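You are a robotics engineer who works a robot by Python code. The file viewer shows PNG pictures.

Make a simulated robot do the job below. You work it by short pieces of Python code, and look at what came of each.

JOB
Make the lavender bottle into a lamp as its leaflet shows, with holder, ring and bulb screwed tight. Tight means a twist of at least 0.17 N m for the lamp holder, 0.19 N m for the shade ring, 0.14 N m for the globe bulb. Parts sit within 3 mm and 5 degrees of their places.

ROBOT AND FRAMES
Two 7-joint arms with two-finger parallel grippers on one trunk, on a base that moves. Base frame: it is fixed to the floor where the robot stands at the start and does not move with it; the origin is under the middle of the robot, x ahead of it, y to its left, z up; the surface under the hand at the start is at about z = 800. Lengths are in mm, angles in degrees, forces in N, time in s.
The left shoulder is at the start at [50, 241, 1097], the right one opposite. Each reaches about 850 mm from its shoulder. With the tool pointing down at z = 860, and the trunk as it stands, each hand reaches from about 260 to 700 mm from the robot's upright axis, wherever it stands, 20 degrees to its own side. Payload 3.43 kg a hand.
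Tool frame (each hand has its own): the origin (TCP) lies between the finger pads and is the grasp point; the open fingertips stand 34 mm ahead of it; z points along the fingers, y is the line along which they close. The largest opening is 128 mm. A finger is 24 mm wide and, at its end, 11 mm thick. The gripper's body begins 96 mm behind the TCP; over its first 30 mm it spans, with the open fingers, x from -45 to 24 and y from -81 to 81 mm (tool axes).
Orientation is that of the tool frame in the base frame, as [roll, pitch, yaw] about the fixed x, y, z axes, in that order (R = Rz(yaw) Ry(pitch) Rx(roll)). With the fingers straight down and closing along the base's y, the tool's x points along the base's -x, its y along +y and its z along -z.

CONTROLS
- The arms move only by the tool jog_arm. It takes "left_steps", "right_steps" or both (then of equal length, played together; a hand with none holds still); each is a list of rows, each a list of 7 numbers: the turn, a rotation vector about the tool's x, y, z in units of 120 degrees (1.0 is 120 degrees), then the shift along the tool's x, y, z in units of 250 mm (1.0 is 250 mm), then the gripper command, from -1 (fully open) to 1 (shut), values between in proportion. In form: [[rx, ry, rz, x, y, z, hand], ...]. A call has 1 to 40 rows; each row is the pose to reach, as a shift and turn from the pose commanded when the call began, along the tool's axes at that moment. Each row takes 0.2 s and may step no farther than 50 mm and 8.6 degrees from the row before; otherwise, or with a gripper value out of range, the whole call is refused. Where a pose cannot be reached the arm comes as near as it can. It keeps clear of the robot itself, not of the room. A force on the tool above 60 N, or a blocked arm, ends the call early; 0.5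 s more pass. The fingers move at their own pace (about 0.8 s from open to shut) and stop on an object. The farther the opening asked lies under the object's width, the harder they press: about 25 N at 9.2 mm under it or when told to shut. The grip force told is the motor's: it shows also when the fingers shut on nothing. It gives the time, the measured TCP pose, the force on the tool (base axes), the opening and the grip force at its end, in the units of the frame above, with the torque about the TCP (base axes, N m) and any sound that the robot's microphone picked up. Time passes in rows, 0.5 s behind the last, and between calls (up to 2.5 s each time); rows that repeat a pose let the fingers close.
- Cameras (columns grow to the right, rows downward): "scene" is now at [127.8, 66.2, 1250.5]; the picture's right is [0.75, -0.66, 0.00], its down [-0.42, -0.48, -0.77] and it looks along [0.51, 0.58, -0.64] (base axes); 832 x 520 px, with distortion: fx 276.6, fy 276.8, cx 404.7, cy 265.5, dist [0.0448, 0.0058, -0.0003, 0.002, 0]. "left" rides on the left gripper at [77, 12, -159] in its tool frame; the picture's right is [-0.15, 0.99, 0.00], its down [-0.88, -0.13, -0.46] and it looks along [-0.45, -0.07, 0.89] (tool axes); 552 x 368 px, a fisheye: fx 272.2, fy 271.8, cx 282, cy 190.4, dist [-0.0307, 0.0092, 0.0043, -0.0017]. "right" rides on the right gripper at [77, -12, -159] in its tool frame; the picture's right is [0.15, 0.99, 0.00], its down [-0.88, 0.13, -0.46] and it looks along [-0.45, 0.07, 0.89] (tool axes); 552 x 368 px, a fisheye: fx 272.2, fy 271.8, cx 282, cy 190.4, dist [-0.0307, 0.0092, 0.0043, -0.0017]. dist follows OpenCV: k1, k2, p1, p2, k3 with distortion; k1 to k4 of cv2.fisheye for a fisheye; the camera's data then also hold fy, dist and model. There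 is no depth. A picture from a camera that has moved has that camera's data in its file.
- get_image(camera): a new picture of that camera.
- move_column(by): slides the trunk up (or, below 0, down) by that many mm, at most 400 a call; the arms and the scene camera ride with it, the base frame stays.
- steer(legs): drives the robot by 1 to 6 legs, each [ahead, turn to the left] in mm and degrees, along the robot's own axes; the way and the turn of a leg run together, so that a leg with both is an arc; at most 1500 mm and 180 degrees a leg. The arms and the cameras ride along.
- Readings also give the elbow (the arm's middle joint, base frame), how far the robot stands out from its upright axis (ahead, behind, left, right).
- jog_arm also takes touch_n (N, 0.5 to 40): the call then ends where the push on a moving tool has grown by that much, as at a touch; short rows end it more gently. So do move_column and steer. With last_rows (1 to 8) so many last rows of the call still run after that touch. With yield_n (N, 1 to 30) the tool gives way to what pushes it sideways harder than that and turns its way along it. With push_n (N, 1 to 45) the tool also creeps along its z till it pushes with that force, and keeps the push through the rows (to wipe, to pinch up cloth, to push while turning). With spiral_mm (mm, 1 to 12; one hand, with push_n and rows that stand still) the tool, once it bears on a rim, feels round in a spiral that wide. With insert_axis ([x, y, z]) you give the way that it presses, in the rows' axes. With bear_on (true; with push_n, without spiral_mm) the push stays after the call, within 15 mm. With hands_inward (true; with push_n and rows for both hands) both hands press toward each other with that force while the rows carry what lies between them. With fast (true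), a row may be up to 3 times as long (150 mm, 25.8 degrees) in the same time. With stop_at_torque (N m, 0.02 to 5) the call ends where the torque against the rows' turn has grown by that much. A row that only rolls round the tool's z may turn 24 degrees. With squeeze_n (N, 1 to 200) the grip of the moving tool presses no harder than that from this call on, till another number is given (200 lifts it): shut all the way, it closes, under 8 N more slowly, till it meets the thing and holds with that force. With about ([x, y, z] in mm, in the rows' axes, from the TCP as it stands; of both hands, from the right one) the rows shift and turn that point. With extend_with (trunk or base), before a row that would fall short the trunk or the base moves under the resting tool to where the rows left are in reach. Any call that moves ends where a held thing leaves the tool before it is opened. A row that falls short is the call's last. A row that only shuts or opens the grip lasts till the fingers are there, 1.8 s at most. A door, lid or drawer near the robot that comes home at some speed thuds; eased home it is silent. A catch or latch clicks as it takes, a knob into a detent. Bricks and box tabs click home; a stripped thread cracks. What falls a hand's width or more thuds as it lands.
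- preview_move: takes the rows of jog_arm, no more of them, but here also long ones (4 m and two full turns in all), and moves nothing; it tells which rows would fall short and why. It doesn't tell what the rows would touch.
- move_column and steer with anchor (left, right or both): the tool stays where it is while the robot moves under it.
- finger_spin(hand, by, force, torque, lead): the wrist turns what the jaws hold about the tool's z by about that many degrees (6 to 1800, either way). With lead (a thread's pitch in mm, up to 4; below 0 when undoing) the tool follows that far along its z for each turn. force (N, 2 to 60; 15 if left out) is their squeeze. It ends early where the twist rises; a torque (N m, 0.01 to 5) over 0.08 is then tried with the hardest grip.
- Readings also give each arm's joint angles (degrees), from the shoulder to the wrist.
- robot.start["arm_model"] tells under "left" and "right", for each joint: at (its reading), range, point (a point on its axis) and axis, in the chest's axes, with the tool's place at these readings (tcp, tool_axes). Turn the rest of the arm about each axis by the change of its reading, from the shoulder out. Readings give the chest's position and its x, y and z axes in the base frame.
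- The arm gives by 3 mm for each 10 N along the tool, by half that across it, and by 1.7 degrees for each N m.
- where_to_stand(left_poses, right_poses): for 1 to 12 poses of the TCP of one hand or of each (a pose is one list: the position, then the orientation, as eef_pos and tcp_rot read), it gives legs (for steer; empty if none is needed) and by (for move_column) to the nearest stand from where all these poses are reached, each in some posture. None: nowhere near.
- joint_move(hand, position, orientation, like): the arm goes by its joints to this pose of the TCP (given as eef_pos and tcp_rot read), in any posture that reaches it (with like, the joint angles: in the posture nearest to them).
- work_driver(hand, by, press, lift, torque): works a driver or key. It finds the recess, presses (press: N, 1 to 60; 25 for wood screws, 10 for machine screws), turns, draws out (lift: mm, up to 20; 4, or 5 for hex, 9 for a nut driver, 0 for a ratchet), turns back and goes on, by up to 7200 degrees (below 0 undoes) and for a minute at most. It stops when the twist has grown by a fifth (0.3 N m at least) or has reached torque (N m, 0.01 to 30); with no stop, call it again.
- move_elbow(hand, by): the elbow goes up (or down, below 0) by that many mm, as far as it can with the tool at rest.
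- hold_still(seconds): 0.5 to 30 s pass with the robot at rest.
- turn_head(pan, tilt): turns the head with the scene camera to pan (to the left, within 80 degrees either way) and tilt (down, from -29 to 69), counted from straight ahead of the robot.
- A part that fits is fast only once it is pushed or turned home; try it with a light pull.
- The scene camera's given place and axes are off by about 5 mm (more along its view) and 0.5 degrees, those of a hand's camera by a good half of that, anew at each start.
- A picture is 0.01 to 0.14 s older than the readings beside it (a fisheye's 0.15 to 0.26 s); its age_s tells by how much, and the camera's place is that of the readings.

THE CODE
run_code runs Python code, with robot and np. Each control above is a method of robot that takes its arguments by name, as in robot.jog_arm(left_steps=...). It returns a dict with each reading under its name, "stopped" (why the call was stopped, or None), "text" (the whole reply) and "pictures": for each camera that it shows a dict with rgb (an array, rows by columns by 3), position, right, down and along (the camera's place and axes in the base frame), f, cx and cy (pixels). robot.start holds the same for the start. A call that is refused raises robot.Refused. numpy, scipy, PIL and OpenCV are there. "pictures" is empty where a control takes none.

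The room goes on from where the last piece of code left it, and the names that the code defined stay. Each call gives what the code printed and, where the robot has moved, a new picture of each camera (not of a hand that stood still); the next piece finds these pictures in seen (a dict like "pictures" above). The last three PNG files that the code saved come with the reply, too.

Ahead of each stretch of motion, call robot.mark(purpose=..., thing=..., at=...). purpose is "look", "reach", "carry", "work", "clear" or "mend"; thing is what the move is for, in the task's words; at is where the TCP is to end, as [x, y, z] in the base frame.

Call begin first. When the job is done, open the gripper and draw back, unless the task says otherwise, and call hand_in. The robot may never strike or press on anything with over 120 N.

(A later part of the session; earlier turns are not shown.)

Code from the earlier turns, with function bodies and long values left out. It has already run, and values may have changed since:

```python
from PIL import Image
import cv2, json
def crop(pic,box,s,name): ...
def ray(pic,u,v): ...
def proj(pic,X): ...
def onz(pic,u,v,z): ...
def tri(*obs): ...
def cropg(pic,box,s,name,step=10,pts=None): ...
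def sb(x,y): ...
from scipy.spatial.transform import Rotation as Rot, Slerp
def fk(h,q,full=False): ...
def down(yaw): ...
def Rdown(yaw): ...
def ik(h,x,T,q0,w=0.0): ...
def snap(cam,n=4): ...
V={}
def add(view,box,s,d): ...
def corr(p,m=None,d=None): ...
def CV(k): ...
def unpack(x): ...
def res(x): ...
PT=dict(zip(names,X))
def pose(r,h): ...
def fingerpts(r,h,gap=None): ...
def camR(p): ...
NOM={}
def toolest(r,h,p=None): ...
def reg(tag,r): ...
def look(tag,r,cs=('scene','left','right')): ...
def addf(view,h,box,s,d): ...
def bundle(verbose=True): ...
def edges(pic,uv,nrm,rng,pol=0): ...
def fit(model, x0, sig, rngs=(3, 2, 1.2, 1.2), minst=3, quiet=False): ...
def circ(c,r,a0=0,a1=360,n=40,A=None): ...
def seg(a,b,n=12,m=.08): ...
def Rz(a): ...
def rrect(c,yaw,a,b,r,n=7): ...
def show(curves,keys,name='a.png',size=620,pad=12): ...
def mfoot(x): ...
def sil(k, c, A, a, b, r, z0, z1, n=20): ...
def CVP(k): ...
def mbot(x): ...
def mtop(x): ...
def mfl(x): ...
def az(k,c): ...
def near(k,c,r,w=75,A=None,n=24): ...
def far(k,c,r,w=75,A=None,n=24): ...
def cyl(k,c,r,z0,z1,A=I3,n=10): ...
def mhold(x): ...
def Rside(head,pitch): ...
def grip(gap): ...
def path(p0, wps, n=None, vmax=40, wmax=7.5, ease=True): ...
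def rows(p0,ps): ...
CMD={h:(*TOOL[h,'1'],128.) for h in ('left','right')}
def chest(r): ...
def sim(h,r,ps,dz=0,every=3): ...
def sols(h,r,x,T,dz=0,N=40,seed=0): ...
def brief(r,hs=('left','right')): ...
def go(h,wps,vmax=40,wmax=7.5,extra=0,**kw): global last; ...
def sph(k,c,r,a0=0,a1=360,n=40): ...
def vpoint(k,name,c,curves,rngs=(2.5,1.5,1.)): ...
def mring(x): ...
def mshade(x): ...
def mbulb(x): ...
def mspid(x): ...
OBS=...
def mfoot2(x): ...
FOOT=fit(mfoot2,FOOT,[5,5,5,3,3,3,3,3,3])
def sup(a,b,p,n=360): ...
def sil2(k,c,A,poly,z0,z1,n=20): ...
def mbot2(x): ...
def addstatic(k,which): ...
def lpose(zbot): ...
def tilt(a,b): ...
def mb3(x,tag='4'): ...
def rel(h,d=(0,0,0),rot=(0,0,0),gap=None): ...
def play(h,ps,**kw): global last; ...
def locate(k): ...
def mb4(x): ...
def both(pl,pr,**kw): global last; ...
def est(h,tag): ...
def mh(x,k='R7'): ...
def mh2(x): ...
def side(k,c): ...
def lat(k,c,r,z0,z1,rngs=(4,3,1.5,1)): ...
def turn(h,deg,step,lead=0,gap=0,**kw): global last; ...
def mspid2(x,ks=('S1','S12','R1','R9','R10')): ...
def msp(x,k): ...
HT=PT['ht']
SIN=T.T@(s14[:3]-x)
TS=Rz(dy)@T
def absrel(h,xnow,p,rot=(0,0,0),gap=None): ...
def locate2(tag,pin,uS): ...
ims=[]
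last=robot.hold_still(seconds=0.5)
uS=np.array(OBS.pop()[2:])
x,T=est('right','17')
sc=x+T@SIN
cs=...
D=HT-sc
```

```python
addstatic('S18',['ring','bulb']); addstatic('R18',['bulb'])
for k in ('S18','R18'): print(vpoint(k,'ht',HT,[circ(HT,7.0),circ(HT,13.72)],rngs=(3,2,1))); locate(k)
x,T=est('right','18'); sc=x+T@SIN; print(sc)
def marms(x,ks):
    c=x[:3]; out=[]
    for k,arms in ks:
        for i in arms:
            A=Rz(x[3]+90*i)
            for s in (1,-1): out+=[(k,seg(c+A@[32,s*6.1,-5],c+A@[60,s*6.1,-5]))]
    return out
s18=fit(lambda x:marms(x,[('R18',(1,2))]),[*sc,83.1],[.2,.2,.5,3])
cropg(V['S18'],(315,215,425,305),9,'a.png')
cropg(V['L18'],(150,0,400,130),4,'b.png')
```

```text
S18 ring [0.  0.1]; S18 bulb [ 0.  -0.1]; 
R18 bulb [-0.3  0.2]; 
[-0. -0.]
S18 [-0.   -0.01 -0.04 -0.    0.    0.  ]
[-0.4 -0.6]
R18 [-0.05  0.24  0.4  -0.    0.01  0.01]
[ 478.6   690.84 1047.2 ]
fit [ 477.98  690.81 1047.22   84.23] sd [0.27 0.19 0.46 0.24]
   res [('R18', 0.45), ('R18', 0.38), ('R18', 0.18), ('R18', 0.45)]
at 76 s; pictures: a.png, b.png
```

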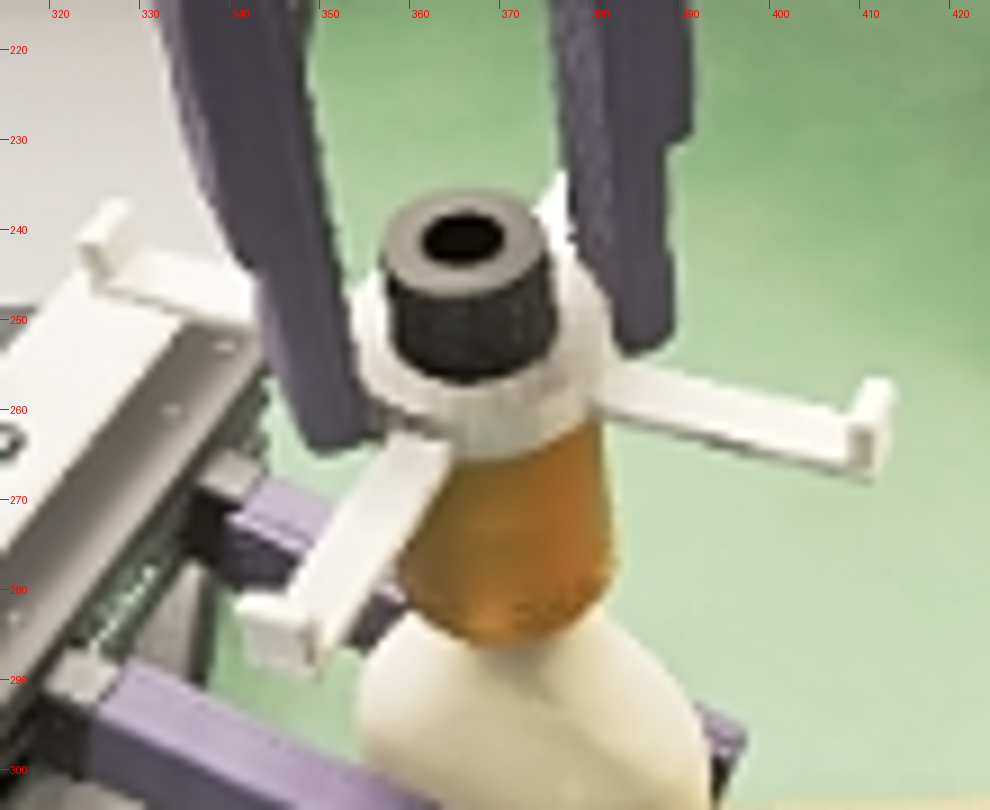

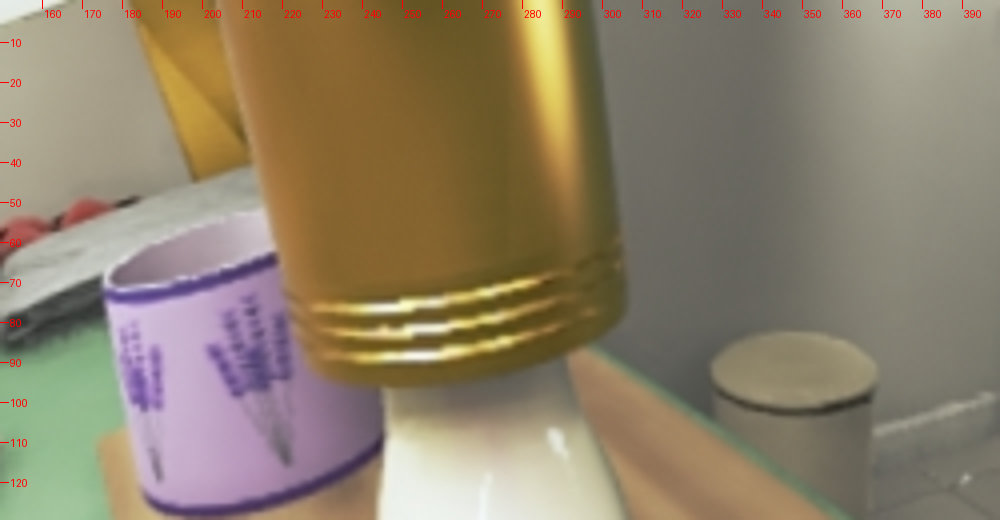

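```python
robot.mark(purpose='clear',thing='shade spider',at=list(x+[0,0,45]))
play('right',[rel('right',gap=58)])
GR=np.array([*PT['ring'][:2],846.])
robot.mark(purpose='reach',thing='shade ring',at=list(GR))
go('right',[absrel('right',x,x+[0,-2,45]),absrel('right',x,[472,560,1100],(0,0,-3)),absrel('right',x,[458,345,960],(0,0,-8)),absrel('right',x,GR+[0,0,22],(0,0,-8))],vmax=42,extra=1)
look('19',last)
addstatic('R19',['ring']); addstatic('S19',['bulb']); print(vpoint('S19','ht',HT,[circ(HT,7.0),circ(HT,13.72)]))
locate('R19'); x,T=est('right','19'); print(x,PT['ring'],np.degrees(Rot.from_matrix(T@Rdown(30).T).as_rotvec()))
def mr(x,k): return [(k,circ(x[:3],x[3])),far(k,x[:3],x[4],85),near(k,x[:3]-np.array([0,0,x[5]]),x[4],70)]
r19=fit(lambda x:mr(x,'R19'),[*PT['ring'],14.4,20.6,12],[2,2,.01,1,1,1]); print(T.T@(r19[:3]-x))
show(mr(r19,'R19'),['R19'],size=700,pad=25)
```

```text
t 77.2 stopped: None chest z 1197.5
   right [480.4, 690.4, 1071.1] [-179.9, 0.0, -141.4] F [0.1, 0.1, -0.2] M [0.03, 0.0, 0.02] gap 58.6 0.1 q [102.5, 8.8, -87.2, 76.0, 100.9, -97.5, 50.7]
   left_mean force : [-0.18, 0.01, 0.11]
   right_mean force : [0.18, -0.19, -0.13]
   right joints allow a turn about the tool's z of : [120.0, -220.0]
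t 80.7 stopped: None chest z 1196.9
   right [462.1, 320.6, 870.9] [179.9, 0.0, -149.8] F [0.0, -0.1, 0.7] M [-0.02, -0.04, 0.0] gap 58.6 0.0 q [77.3, 80.3, -96.0, 126.4, 77.2, -76.5, 38.3]
   right joints allow a turn about the tool's z of : [130.0, -210.0]
R19 ring [0.4 0.4]; 
S19 bulb [ 0. -0.]; 
[-0.1 -0. ]
R19 [-0.01 -0.3  -0.09 -0.02  0.   -0.  ]
[460.91 319.63 870.15] [459.36 317.36 820.41] [0.08 0.06 0.33]
fit [459.32 317.37 820.41  14.7   20.86  10.74] sd [0.07 0.07 0.01 0.06 0.09 0.85]
   res [('R19', 0.14), ('R19', 0.27), ('R19', 0.34)]
[ 2.5  -1.23 49.74]
at 81 s; pictures: scene, right, a.png
```

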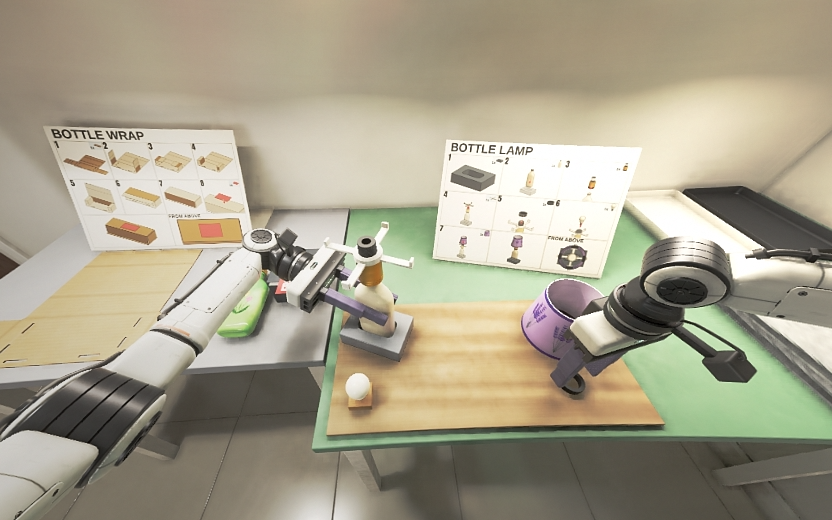

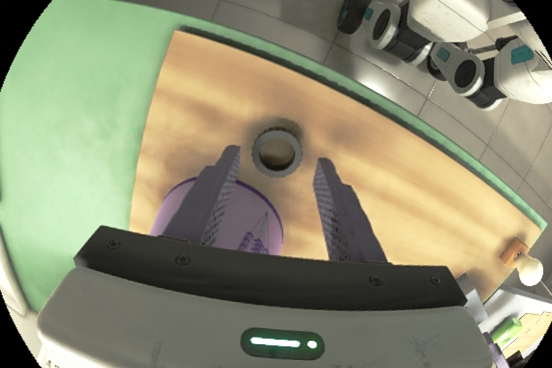

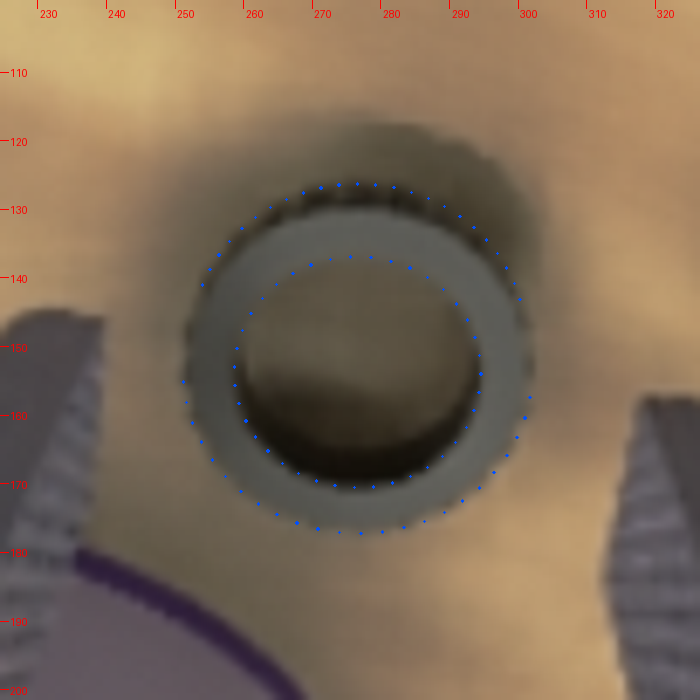

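```python
d=PT['ring']-x; d[2]=845.2-x[2]
play('right',[rel('right',d*[1,1,f],gap=54) for f in (.45,.85,1,1)])
look('20',last,('right',)); addstatic('R20',['ring']); locate('R20'); x,T=est('right','20')
r20=fit(lambda x:mr(x,'R20'),r19,[2,2,.01,.01,.01,.01]); print(T.T@(r20[:3]-x),x)
d=r20[:3]-x; d[2]=0
if np.linalg.norm(d)<.5: d*=0
play('right',[rel('right',d,gap=0)],squeeze_n=16)
look('21',last,('right',)); x,T=est('right','21')
r21=fit(lambda x:mr(x,'R21')[:1],r19,[2,2,.01,.01,.01,.01]); RIN=T.T@(r21[:3]-x); print(RIN,x,T[:,2])
```

```text
t 81.7 stopped: None chest z 1197.2
   right [461.1, 315.7, 844.1] [179.9, -0.1, -149.8] F [0.2, -0.6, 0.5] M [0.0, 0.02, 0.0] gap 54.6 0.0 q [78.0, 79.4, -101.9, 124.8, 74.2, -72.0, 38.6]
   right joints allow a turn about the tool's z of : [130.0, -210.0]
R20 ring [-0.5 -2.3]; 
R20 [ 0.67  0.9   0.57  0.04 -0.03  0.  ]
fit [459.08 317.09 820.4   14.7   20.85  10.74] sd [0.07 0.08 0.01 0.01 0.01 0.01]
   res [('R20', 0.32), ('R20', 0.44), ('R20', 0.59)]
[ 1.34  1.38 23.63] [460.96 316.56 844.03]
t 82.7 stopped: None chest z 1197.2
   right [458.4, 317.0, 844.4] [180.0, 0.0, -149.7] F [-0.1, -0.2, -0.8] M [0.02, 0.02, 0.02] gap 41.1 15.2 q [77.8, 79.6, -101.8, 125.3, 73.8, -72.0, 39.0]
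   right joints allow a turn about the tool's z of : [130.0, -210.0]
fit [459.05 318.03 820.41  14.7   20.86  10.74] sd [0.07 0.08 0.01 0.01 0.01 0.01]
   res [('R21', 0.2)]
[-1.89 -0.01 23.62] [457.42 317.06 844.02] [-0.  0. -1.]
at 83 s; pictures: scene, right
```

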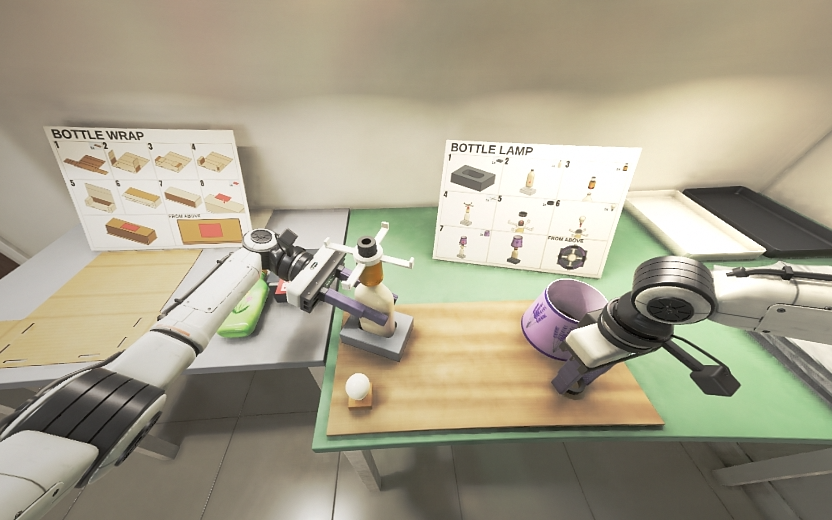

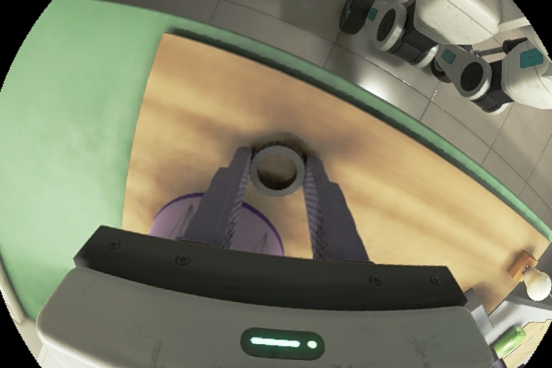

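```python
DY=171; TR=Rz(DY)@T; tgt=HT+[0,0,12+6]-TR@RIN; print(tgt)
print('cmd frame vs measured',np.degrees(Rot.from_matrix(T@CMD['right'][1].T).as_rotvec()))
CMD['right']=(x,Rdown(30.2),0)
robot.mark(purpose='carry',thing='shade ring',at=list(tgt-[0,0,20]))
go('right',[(x+[-4,8,110],Rdown(50),0),(np.array([458,450,1085.]),Rdown(115),0),(tgt+[-2,-30,20],Rdown(191),0),(tgt,Rdown(201),0)],wmax=8,extra=2)
look('22',last)
def inhand(tag,pin,curvesS):
    addstatic('S'+tag,['bulb']); print(vpoint('R'+tag,'ht',HT,[circ(HT,7.0),far('R'+tag,HT,13.72,70)[1]],rngs=(4,3,2,1)))
    x,T=est('right',tag); sc=x+T@pin
    print(vpoint('S'+tag,'tmp',sc,curvesS(sc))); uS=np.array(OBS.pop()[2:])
    locate2(tag,pin,uS); x,T=est('right',tag); sc=x+T@pin; print(sc,'D',HT-sc,T[:,2]*57.3); return x,T,sc
x,T,sc=inhand('22',RIN,lambda sc:[circ(sc,14.6),far('S22',sc,20.8,80)[1]])
cs=[]
for k in ('S22','R22'): cs+=[(k,circ(sc,14.6)),(k,circ(sc,20.8)),(k,circ(HT,7)),far(k,HT,13.72),near(k,HT-[0,0,20],23.2)]
show(cs,['S22','R22'],size=750,pad=10)
```

```text
[ 480.11  691.36 1108.72]
cmd frame vs measured [0.05 0.   0.02]
t 87.8 stopped: None chest z 1197.6
   right [480.5, 689.3, 1108.2] [-180.0, -0.2, 21.0] F [-0.5, 0.4, -0.2] M [-0.02, 0.0, -0.02] gap 41.1 15.1 q [105.8, 8.1, -85.1, 73.5, 103.1, -101.0, -112.7]
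   left_mean force : [-0.36, 0.11, 1.18]
   right_mean force : [0.42, 0.24, -0.29]
   right joints allow a turn about the tool's z of : [310.0, -60.0]
S22 bulb [ 0.1 -0.1]; 
[-0.3  0.6]
[-0.  -1.1]
S22 [-0.04  0.04 -0.01  0.    0.    0.  ]
R22 [ 0.83  0.25  1.01  0.   -0.02  0.  ] [ 0.1  -0.09  0.2   0.69  1.38  0.42  1.44  0.07 -0.3   0.03]
[ 478.81  689.35 1086.25] D [ -0.46   1.31 -19.14] [  0.18   0.05 -57.3 ]
at 88 s; pictures: scene, right, a.png
```

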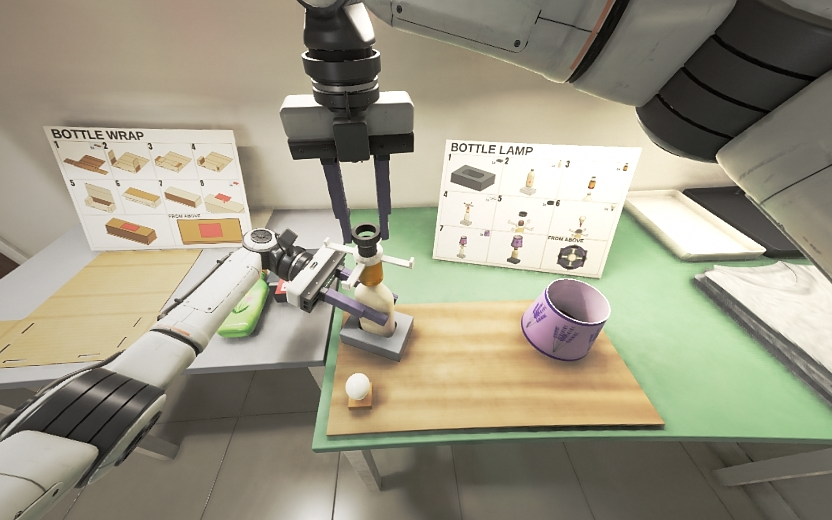

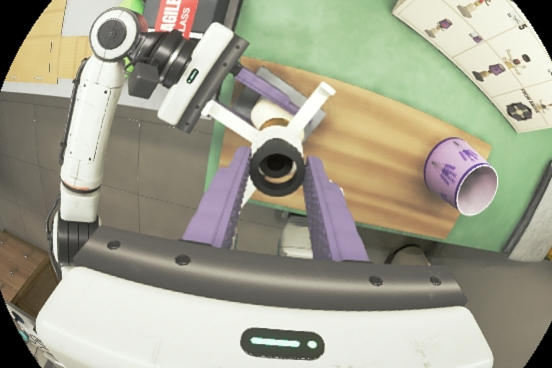

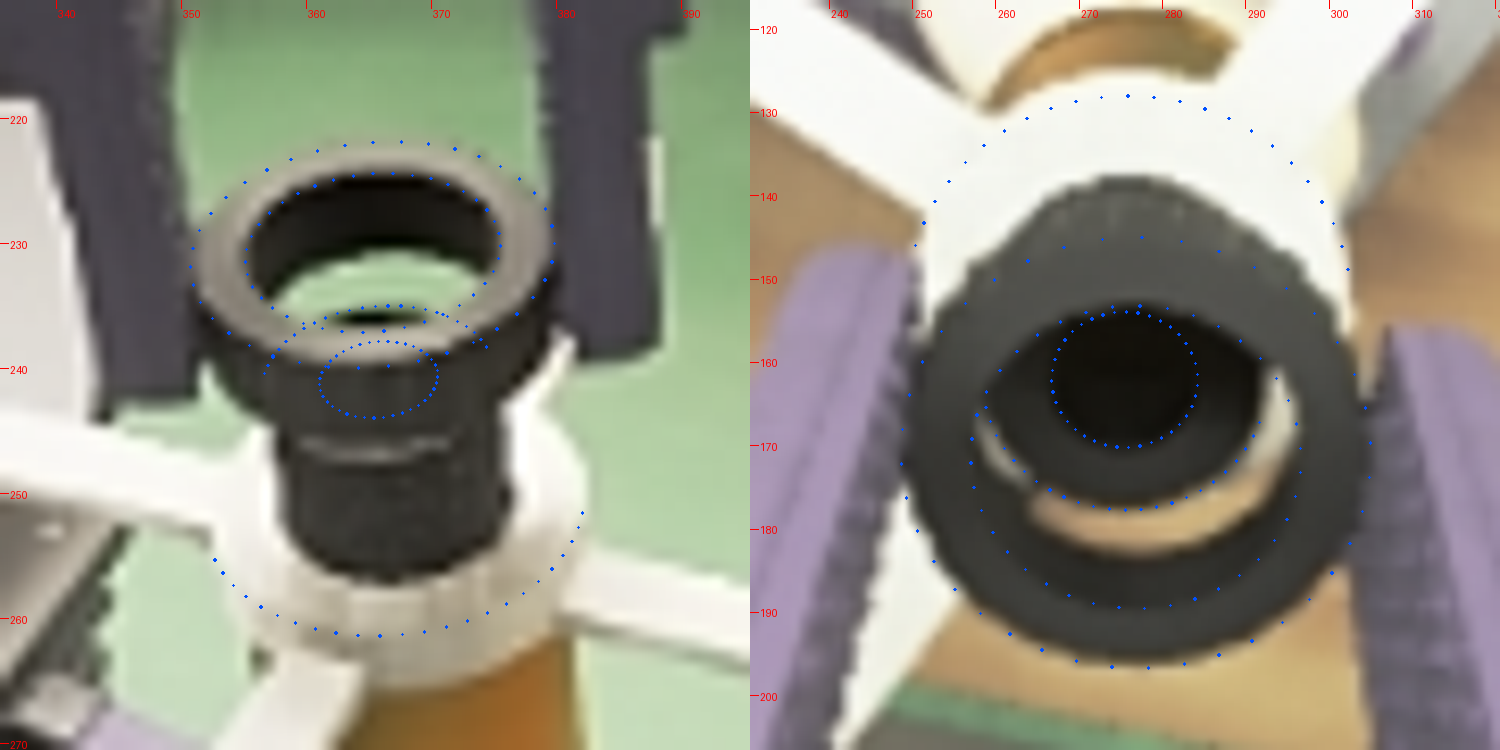

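```python
robot.mark(purpose='carry',thing='shade ring',at=list(x+[0,1,-20]))
play('right',[rel('right',(-.3,1.1,dz)) for dz in (-2,-4,-6,-7.5,-9,-11,-13,-15,-17,-19,-21,-22.5,-24,-25.5,-27)],touch_n=4)
look('23',last)
print(vpoint('R23','ht',HT,[circ(HT,7.0)],rngs=(3,2,1))); locate('R23'); x,T=est('right','23'); print(x+T@RIN)
cropg(V['S23'],(335,210,400,280),11,'a.png')
```

```text
t 91.0 stopped: stopped in row 13 (right hand): the force on the tool changed by as much as was asked; the commanded pose now lies on the row's line, as far along as the tool got chest z 1197.6
   right [478.7, 691.9, 1088.3] [179.9, -0.1, 21.4] F [0.6, 0.0, 1.4] M [-0.01, 0.03, -0.03] gap 41.1 14.4 q [103.6, 8.5, -85.7, 75.4, 101.5, -99.4, -112.2]
   right joints allow a turn about the tool's z of : [310.0, -60.0]
   stopped in row 13 (right hand) : the force on the tool changed by as much as was asked; the commanded pose now lies on the row's line, as far along as the tool got
[-1.3  1. ]
R23 [ 0.74 -0.34 -0.24 -0.01 -0.03  0.01]
[ 477.47  690.34 1063.86]
at 91 s; pictures: scene, right, a.png
```

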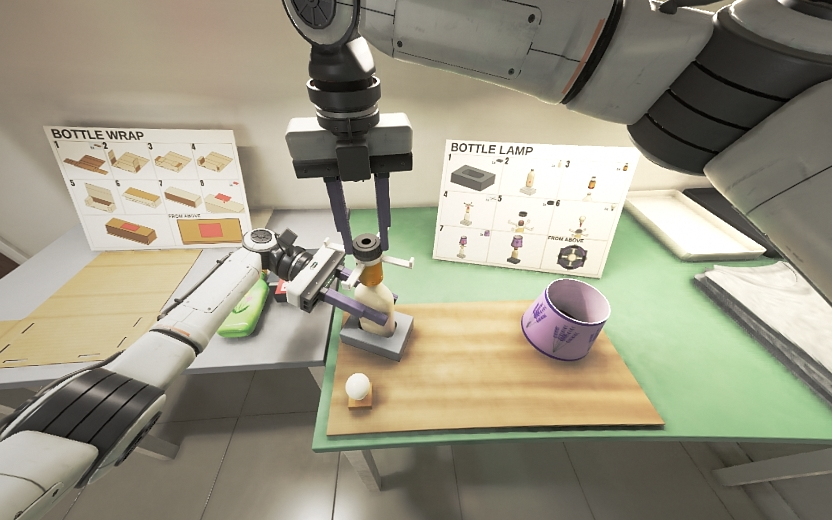

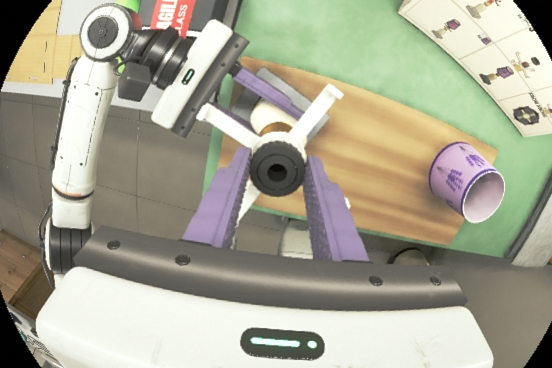

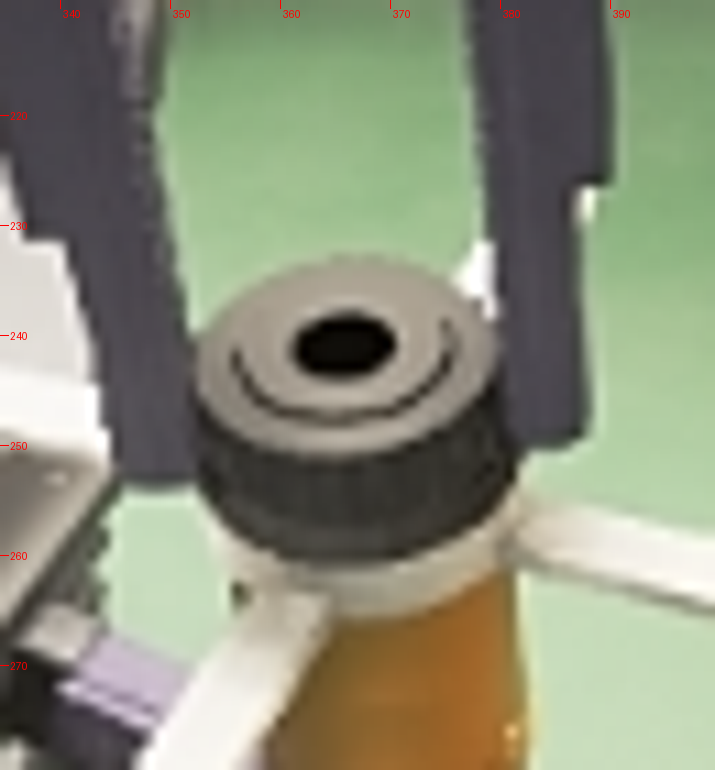

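```python
robot.mark(purpose='work',thing='shade ring',at=[HT[0],HT[1],1085.5])
kw=dict(push_n=4,stop_at_torque=0.1,about=[float(RIN[0]),float(RIN[1]),0.])
try: turn('right',270,15,**kw)
except robot.Refused as e:
    print('refused',e); turn('right',270,8.4,**kw)
look('24',last)
print(vpoint('R24','ht',HT,[circ(HT,7.0)],rngs=(3,2,1))); locate('R24'); x,T=est('right','24'); print(x,x+T@RIN)
cropg(V['S24'],(315,210,420,295),9,'a.png')
```

```text
t 95.1 stopped: None chest z 1197.6
   left [477.6, 689.3, 915.0] [-178.8, -73.4, -98.1] F [-1.7, 1.4, -0.1] M [-0.07, -0.25, -0.01] gap 38.2 24.8 q [50.4, 10.9, -39.5, 47.1, 108.5, -97.3, 84.7]
   right [477.0, 693.0, 1087.3] [179.8, 0.0, 110.9] F [1.7, -1.8, 3.8] M [-0.08, -0.03, 0.04] gap 41.1 14.3 q [108.2, 8.4, -92.5, 75.7, 107.2, -94.5, 157.6]
   right joints allow a turn about the tool's z of : [40.0, -330.0]
[-1.  -1.8]
R24 [ 0.88 -0.46  0.46 -0.02 -0.03  0.01]
[ 477.61  692.14 1087.05] [ 478.37  690.39 1063.43]
at 95 s; pictures: scene, right, a.png
```

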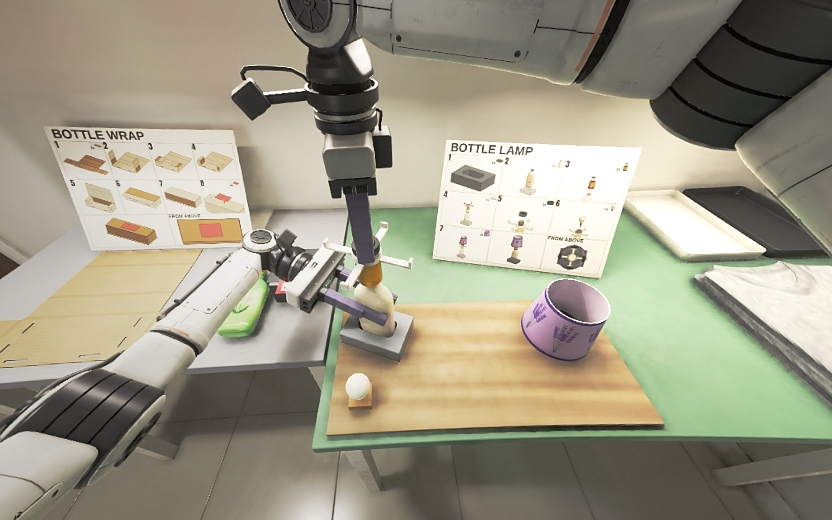

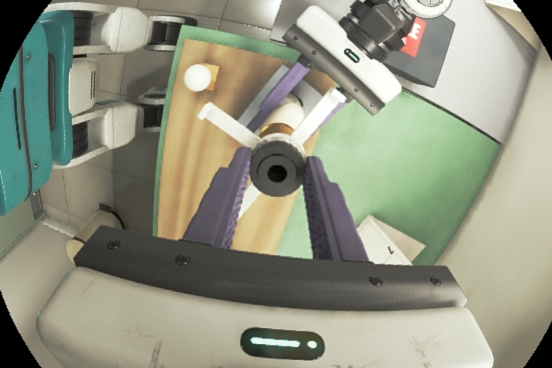

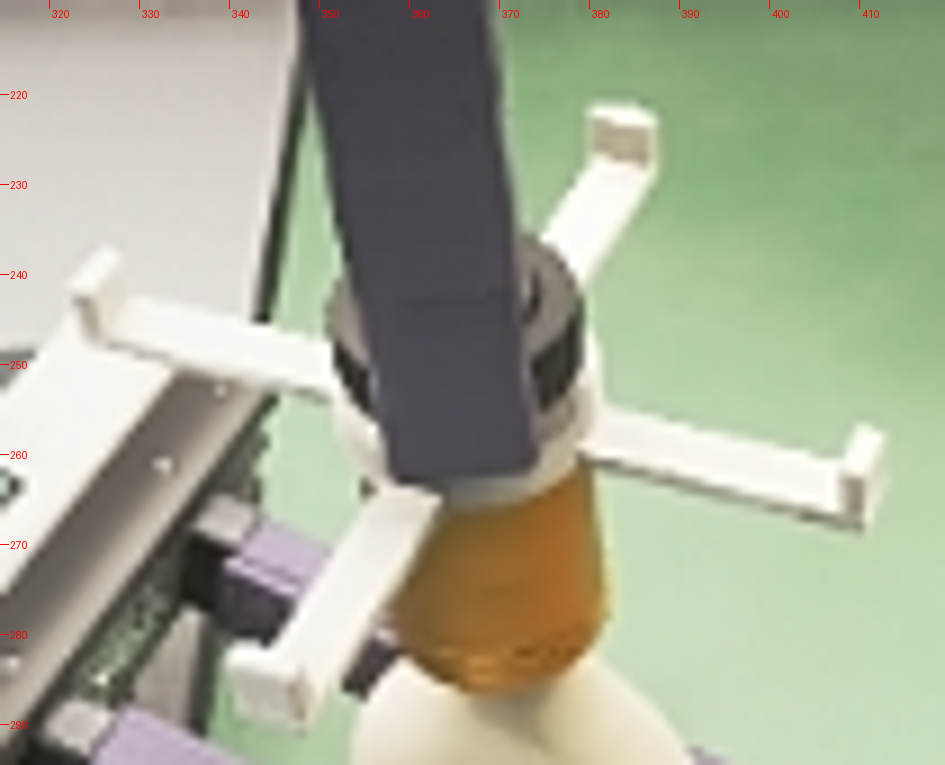

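```python
def toolview(k):
    h=V[k]['cam']; p=dict(V[k]); A=NOM[h][1]; p.update(position=NOM[h][0].copy(),right=A[:,0],down=A[:,1],along=A[:,2]); V['T'+k]=p; return 'T'+k
for k in ('R23','R24'):
    tk=toolview(k)
    a=fit(lambda x:[(tk,circ([x[0],x[1],23.6],x[2],100,260))],[RIN[0],0,20.8],[1,1,.1],quiet=True)
    b=fit(lambda x:[(tk,circ([a[0],x[0],x[1]],7.03))],[0,20],[1,4],quiet=True); print(k,a,b)
```

```text
R23 [-1.69 -0.04 20.74] [-0.07 21.74]
R24 [-1.67 -0.03 20.76] [-0.03 20.49]
at 95 s; pictures: none, as the robot has not moved
```

```python
robot.mark(purpose='work',thing='shade ring',at=[HT[0],HT[1],1084])
dl=np.array([RIN[0]*.9,0,-1.2])+T.T@np.array([.5,-.3,0])   # tool axes: centre on the ring, a little higher
R_=[[0,0,0,0,0,-.6/250,grip(52)]]+[[0,0,-23*(i+1)/120,*map(float,dl*np.array([(i+1)/7,(i+1)/7,1])/250),grip(52)] for i in range(7)]
last=robot.jog_arm(right_steps=R_+[R_[-1]]); brief(last)
look('25',last)
tk=toolview('R25'); print(vpoint('R25','ht',HT,[circ(HT,7.0)],rngs=(3,2,1))); locate('R25'); x,T=est('right','25'); print(x,T.T@(HT-x))
b=fit(lambda y:[(tk,circ([y[0],y[1],x[2]-HT[2]],7.03))],[0,0],[2,2])
```

```text
t 98.5 stopped: None chest z 1197.4
   left [477.7, 690.5, 915.4] [179.7, -73.3, -96.6] F [-0.2, -0.9, 0.6] M [0.02, -0.05, 0.0] gap 38.2 24.8 q [50.5, 10.8, -39.6, 47.1, 108.4, -97.3, 85.1]
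   right [476.6, 691.3, 1086.6] [179.8, 0.2, -87.8] F [-0.5, 0.3, -0.2] M [-0.03, 0.01, 0.0] gap 52.3 0.1 q [101.2, 8.5, -82.3, 75.8, 98.8, -101.4, -2.4]
   right joints allow a turn about the tool's z of : [180.0, -170.0]
[-0.4  1.6]
R25 [-0.06 -0.79 -0.41 -0.03  0.    0.  ]
[ 476.56  690.03 1086.46] [-0.49 -1.87 19.35]
fit [-0.7  -1.88] sd [0.08 0.08]
   res [('TR25', 0.16)]
at 98 s; pictures: scene, right
```

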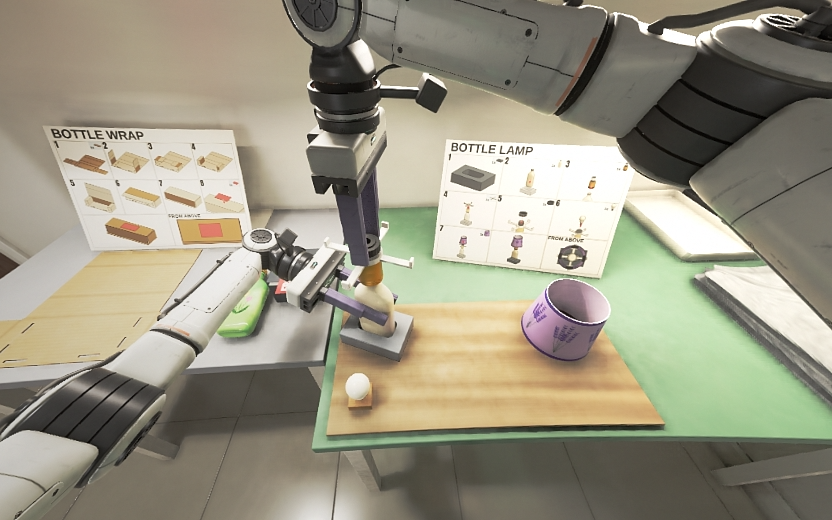

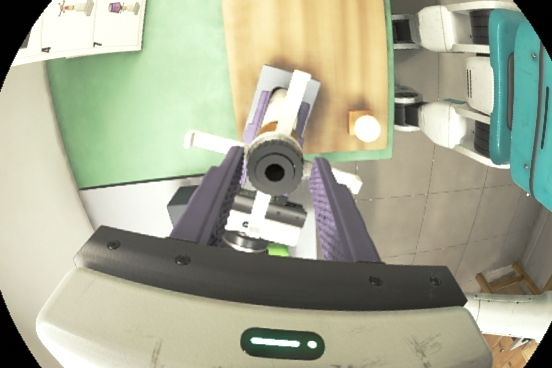

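```python
last=robot.jog_arm(right_steps=[[0,0,0,-.4/250,-1.2/250,0,1]],squeeze_n=15); brief(last)
last=robot.finger_spin(hand='right',by=1000,force=15,torque=0.27,lead=2); print(last['text'])
look('26',last)
cropg(V['S26'],(315,210,420,295),9,'a.png')
```

```text
t 99.2 stopped: None chest z 1197.4
   left [477.6, 690.5, 915.3] [-180.0, -73.2, -96.9] F [-0.3, -0.1, -0.2] M [0.04, -0.07, 0.02] gap 38.2 25.0 q [50.5, 10.8, -39.6, 47.2, 108.4, -97.3, 85.1]
   right [478.7, 691.2, 1088.9] [179.8, 0.2, -87.8] F [0.6, 0.1, 0.2] M [0.02, 0.02, -0.01] gap 39.9 13.4 q [101.2, 8.4, -82.4, 75.5, 98.8, -101.5, -2.7]
   right joints allow a turn about the tool's z of : [180.0, -170.0]
clock: 138.0
left_eef_pos: [477.6, 690.4, 915.4]
left_tcp_rot: [179.6, -73.2, -96.6]
left_wrist_force: [-0.2, -0.3, -0.1]
left_mean force: [-0.63, -0.28, 0.34]
left_moment: [0.0, -0.01, -0.02]
left_finger_gap: 38.2
left_gripper_force: 24.6
left_joint angles: [50.5, 10.8, -39.6, 47.0, 108.4, -97.4, 85.1]
left_elbow: [203.8, 895.4, 1017.6]
right_eef_pos: [478.5, 690.9, 1082.3]
right_tcp_rot: [-179.9, -0.2, -128.0]
right_wrist_force: [0.5, 0.1, 0.7]
right_mean force: [0.12, -0.18, -0.14]
right_moment: [0.01, -0.01, -0.02]
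right_finger_gap: 60.8
right_gripper_force: 0.0
right_joint angles: [88.9, 4.9, -65.1, 75.6, 82.5, -113.8, 37.9]
right_elbow: [459.8, 412.5, 1199.3]
trunk travel left (down, up): [-368.0, 33.0]
robot x, y, heading: [34.8, 517.5, 21.0]
stands out: [630.0, 280.0, 357.0, 319.0]
chest position: [32.3, 520.2, 1197.7]
chest axes: [[0.9342, 0.3568, 0.0], [-0.3568, 0.9342, 0.0001], [0.0, -0.0001, 1.0]]
head pan, tilt: [-8.1, 45.1]
fingers rolled: 818.0
strokes: 7
stopped: the twist at the wrist rose to the torque asked for
at 138 s; pictures: scene, right, a.png
```

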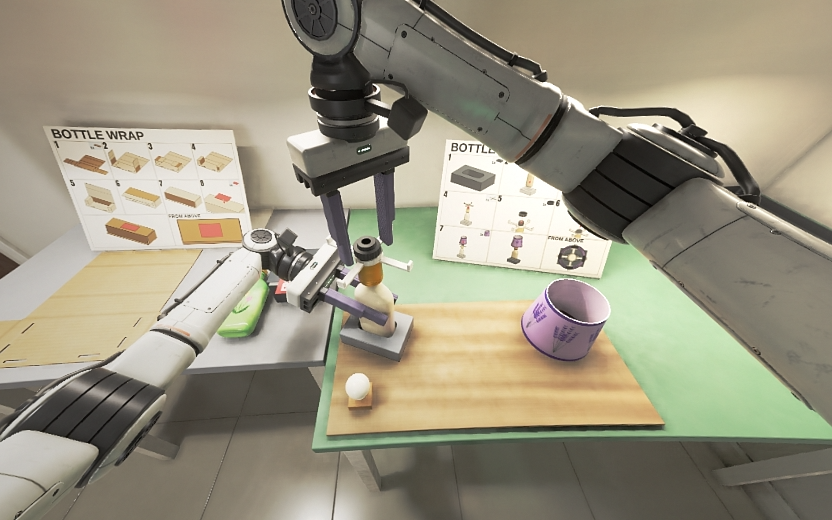

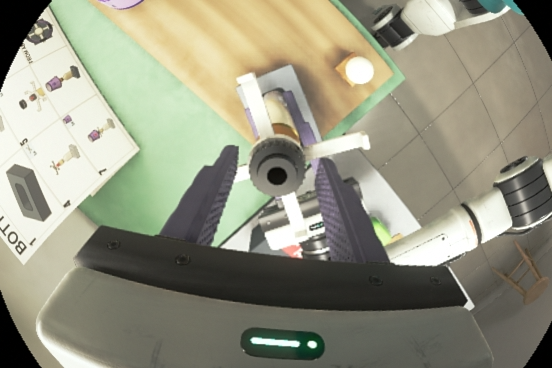

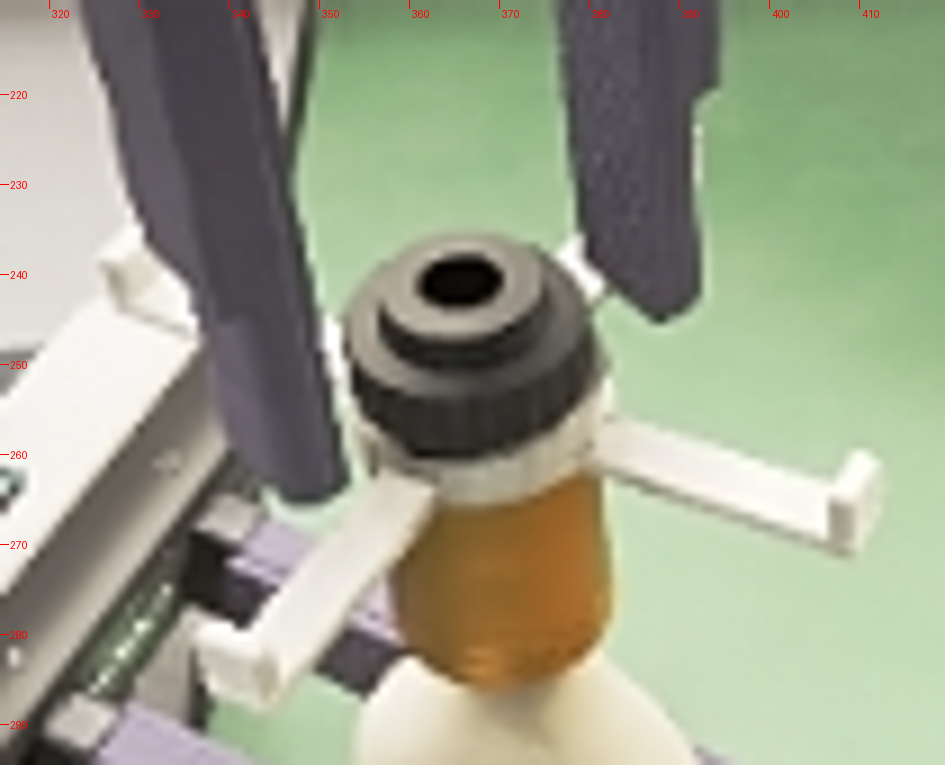

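```python
addstatic('S26',['bulb']); addstatic('R26',['bulb'])
for k in ('S26','R26'): print(vpoint(k,'ht',HT,[circ(HT,7.0)],rngs=(3,2,1))); locate(k)
x,T=est('right','26'); print('tcp',x)
sp=fit(lambda y:marms(y,[('R26',(1,2)),('S26',(1,2))]),[HT[0],HT[1],1047.2,78],[.3,.3,1,4],rngs=(3,2,1.2,1))
sp19=fit(lambda y:marms(y,[('S19',(0,1,2,3))]),[HT[0],HT[1],1047.2,84],[.3,.3,1,4],rngs=(3,2,1.2,1))
def mrs(y): return [near('S26',[HT[0],HT[1],y[0]],20.8,60),near('S26',[HT[0],HT[1],y[1]],20.8,60),near('S26',[HT[0],HT[1],y[2]],23.0,50),near('S19',[HT[0],HT[1],y[3]],13.9,60),near('S19',[HT[0],HT[1],y[4]],23.0,50),near('S13',[HT[0],HT[1],y[5]],13.72,60)]
rs=fit(mrs,[1059.2,1047.2,1037.3,1047.2,1037.3,1037.3],[3]*6,rngs=(1.5,1))
show(mrs(rs)+marms(sp,[('R26',(1,2)),('S26',(1,2))])+[('S26',np.array([x+T@[a,s*30.4,33.5] for a in(-11,11) for s in (-1,1)]))],['S26','R26'],size=800)
```

```text
S26 bulb [ 0.  -0.1]; 
R26 bulb [-0.3  0.4]; 
[-0.2 -0.1]
S26 [-0.01 -0.06 -0.03 -0.    0.01 -0.01]
[-0.   1.8]
R26 [-0.4  -0.67 -0.49 -0.01  0.03 -0.01]
tcp [ 477.82  690.37 1081.61]
fit [ 479.5   690.51 1045.38   77.7 ] sd [0.26 0.3  0.28 0.32]
   res [('R26', 0.41), ('R26', 0.26), ('R26', 0.32), ('R26', 0.48), ('S26', 0.62), ('S26', 0.3), ('S26', 0.1), ('S26', 0.13)]
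fit [ 478.33  690.02 1046.52   83.58] sd [0.3  0.24 0.34 0.16]
   res [('S19', 0.61), ('S19', 0.19), ('S19', 0.5), ('S19', 0.3), ('S19', 0.12), ('S19', 0.12), ('S19', 0.37), ('S19', 0.31)]
fit [1060.4  1046.59 1037.79 1046.9  1037.81 1037.57] sd [0.24 0.37 0.28 0.3  0.29 0.33]
   res [('S26', 0.13), ('S26', 0.38), ('S26', 0.27), ('S19', 0.17), ('S19', 0.34), ('S13', 0.19)]
at 138 s; pictures: a.png
```

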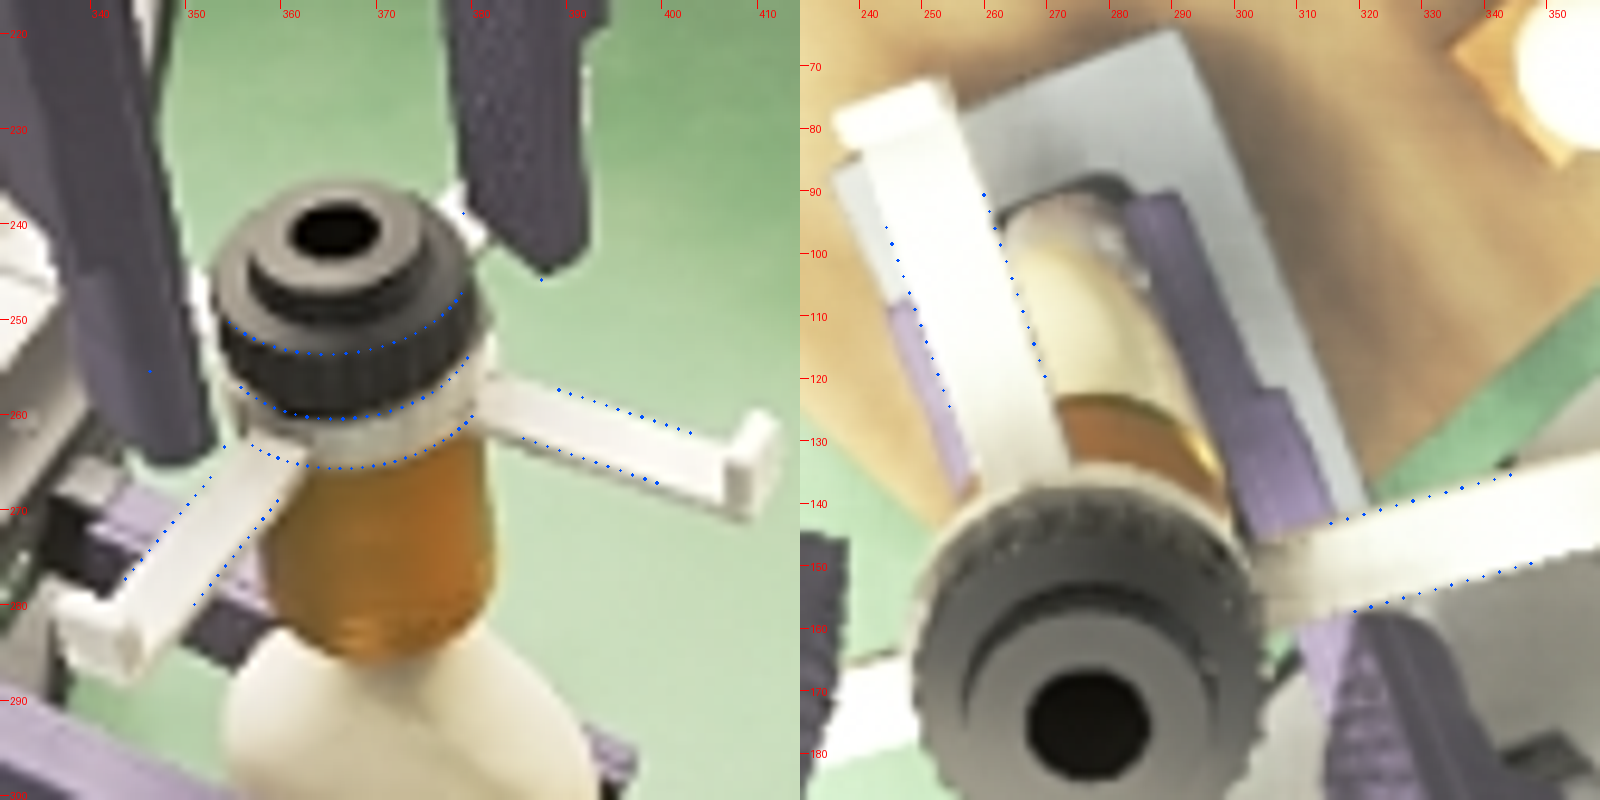

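```python
from scipy.ndimage import gaussian_filter
ims=[]
for k in ('L19','L22','L25','L26'):
    a=V[k]['rgb'][0:105,200:315].astype(float).mean(2); hp=a-gaussian_filter(a,2.5)
    ims.append(cv2.resize(np.clip(128+hp*45,0,255).astype(np.uint8),None,fx=5,fy=5,interpolation=cv2.INTER_CUBIC))
Image.fromarray(np.vstack([np.hstack(ims[:2]),np.hstack(ims[2:])])).save('a.png')
for k in ('S23','S24','S25','S26'):
    print(k,fit(lambda y:marms(y,[(k,(1,2))]),[HT[0],HT[1],1046.5,82 if k!='S26' else 78],[.3,.3,.3,4],rngs=(3,2,1.2,1),quiet=True))
def mfo(x,k):
    c=x[:3]; A=Rz(x[3]); co=[c+A@[sx*FOOT[4],sy*FOOT[5],0] for sx,sy in((-1,1),(-1,-1),(1,-1),(1,1))]
    return [(k,seg(co[0],co[1])),(k,seg(co[3],co[0],20))]
for k in ('S2','S26'): print(k,fit(lambda y:mfo(y,k),FOOT[:4],[2,2,.01,3],quiet=True))
```

```text
S23 [ 478.22  690.36 1046.2    84.03]
S24 [ 478.15  690.6  1046.23   82.92]
S25 [ 478.36  690.54 1046.48   83.96]
S26 [ 478.29  690.47 1046.35   78.16]
S2 [477.94 691.49 841.02  83.17]
S26 [478.54 691.43 841.02  83.27]
at 138 s; pictures: a.png
```

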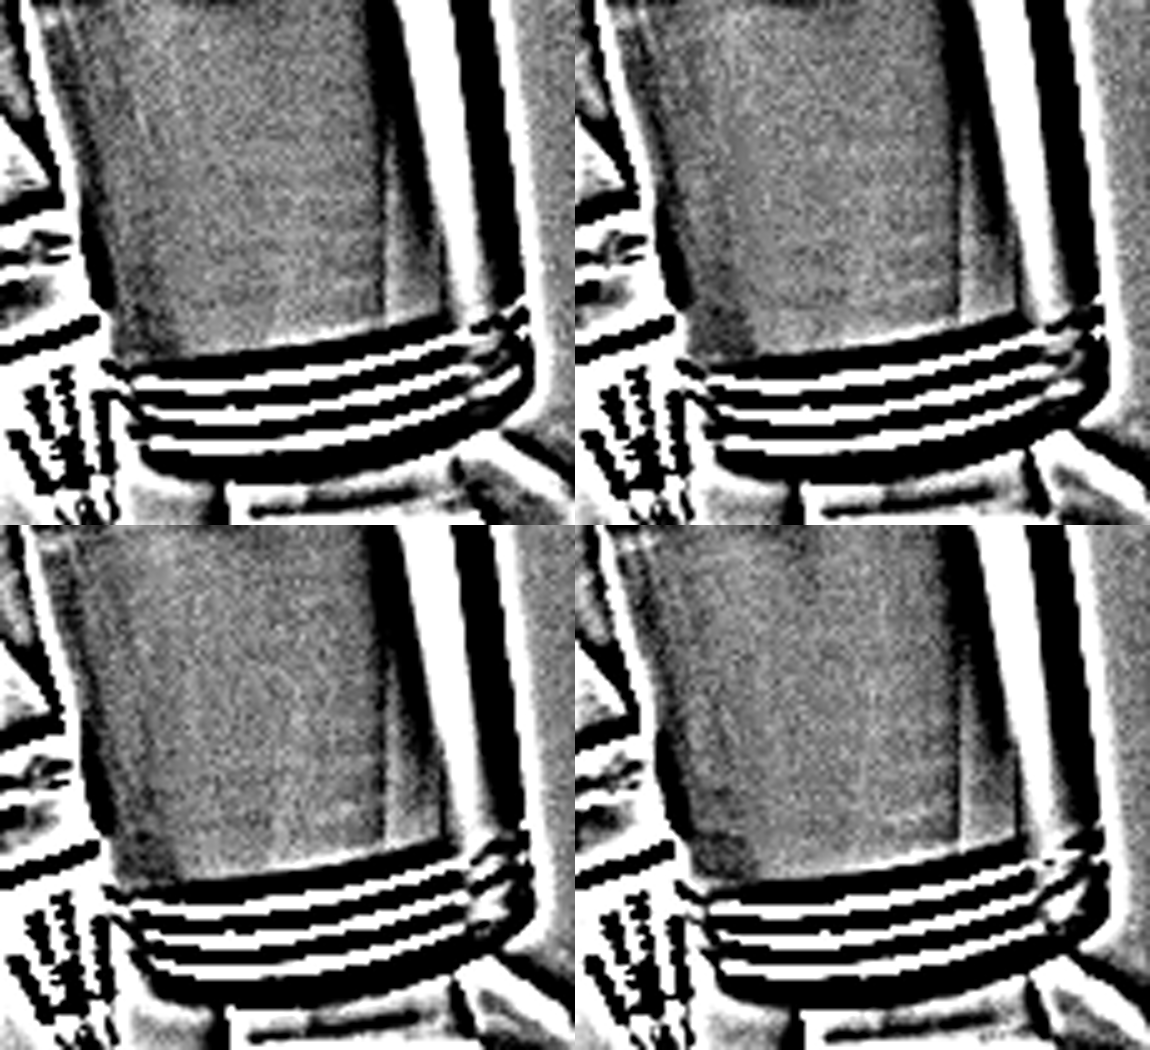

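```python
CMD['right']=(x,T,61)
yaw_now=np.degrees(np.arctan2(-T[1,0],-T[0,0])); dyaw=33-yaw_now; print(yaw_now)
robot.mark(purpose='mend',thing='shade spider',at=[HT[0],HT[1],1074])
play('right',[rel('right',(0,0,0),(0,0,dyaw*.4)),rel('right',(0,0,-1),(0,0,dyaw*.8)),rel('right',(0,0,-5),(0,0,dyaw)),rel('right',(.2,0,-8),(0,0,dyaw)),rel('right',(.2,0,-8),(0,0,dyaw),gap=0)],squeeze_n=9)
turn('right',-5.5,.7,stop_at_torque=0.1)
look('27',last)
print(fit(lambda y:marms(y,[('S27',(1,2))]),[HT[0],HT[1],1046.5,81],[.3,.3,.3,4],rngs=(3,2,1.2,1),quiet=True))
cropg(V['S27'],(315,210,420,295),9,'a.png')
```

```text
51.986368307596585
t 141.1 stopped: None chest z 1198.3
   right [478.7, 691.0, 1073.9] [-179.8, -0.2, -147.1] F [0.2, -0.6, -0.6] M [0.08, 0.02, -0.04] gap 44.9 7.6 q [94.5, 7.4, -75.4, 76.3, 90.9, -106.1, 57.6]
   right joints allow a turn about the tool's z of : [110.0, -230.0]
t 142.0 stopped: stopped in row 3 (right hand): the torque grew by the amount asked; the commanded pose is now the measured one chest z 1197.9
   left [477.6, 690.6, 915.4] [179.8, -73.3, -96.5] F [0.4, 0.2, -0.2] M [-0.02, -0.04, -0.03] gap 38.2 24.7 q [50.3, 10.9, -39.5, 47.4, 108.5, -97.1, 85.2]
   right [478.7, 690.5, 1073.8] [-179.7, -0.2, -146.8] F [0.8, 0.2, 0.5] M [-0.02, 0.02, 0.05] gap 44.9 7.3 q [96.2, 8.0, -77.6, 76.5, 93.0, -104.4, 57.2]
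   right joints allow a turn about the tool's z of : [110.0, -220.0]
   stopped in row 3 (right hand) : the torque grew by the amount asked; the commanded pose is now the measured one
[ 478.38  690.66 1046.53   78.05]
at 142 s; pictures: scene, right, a.png
```

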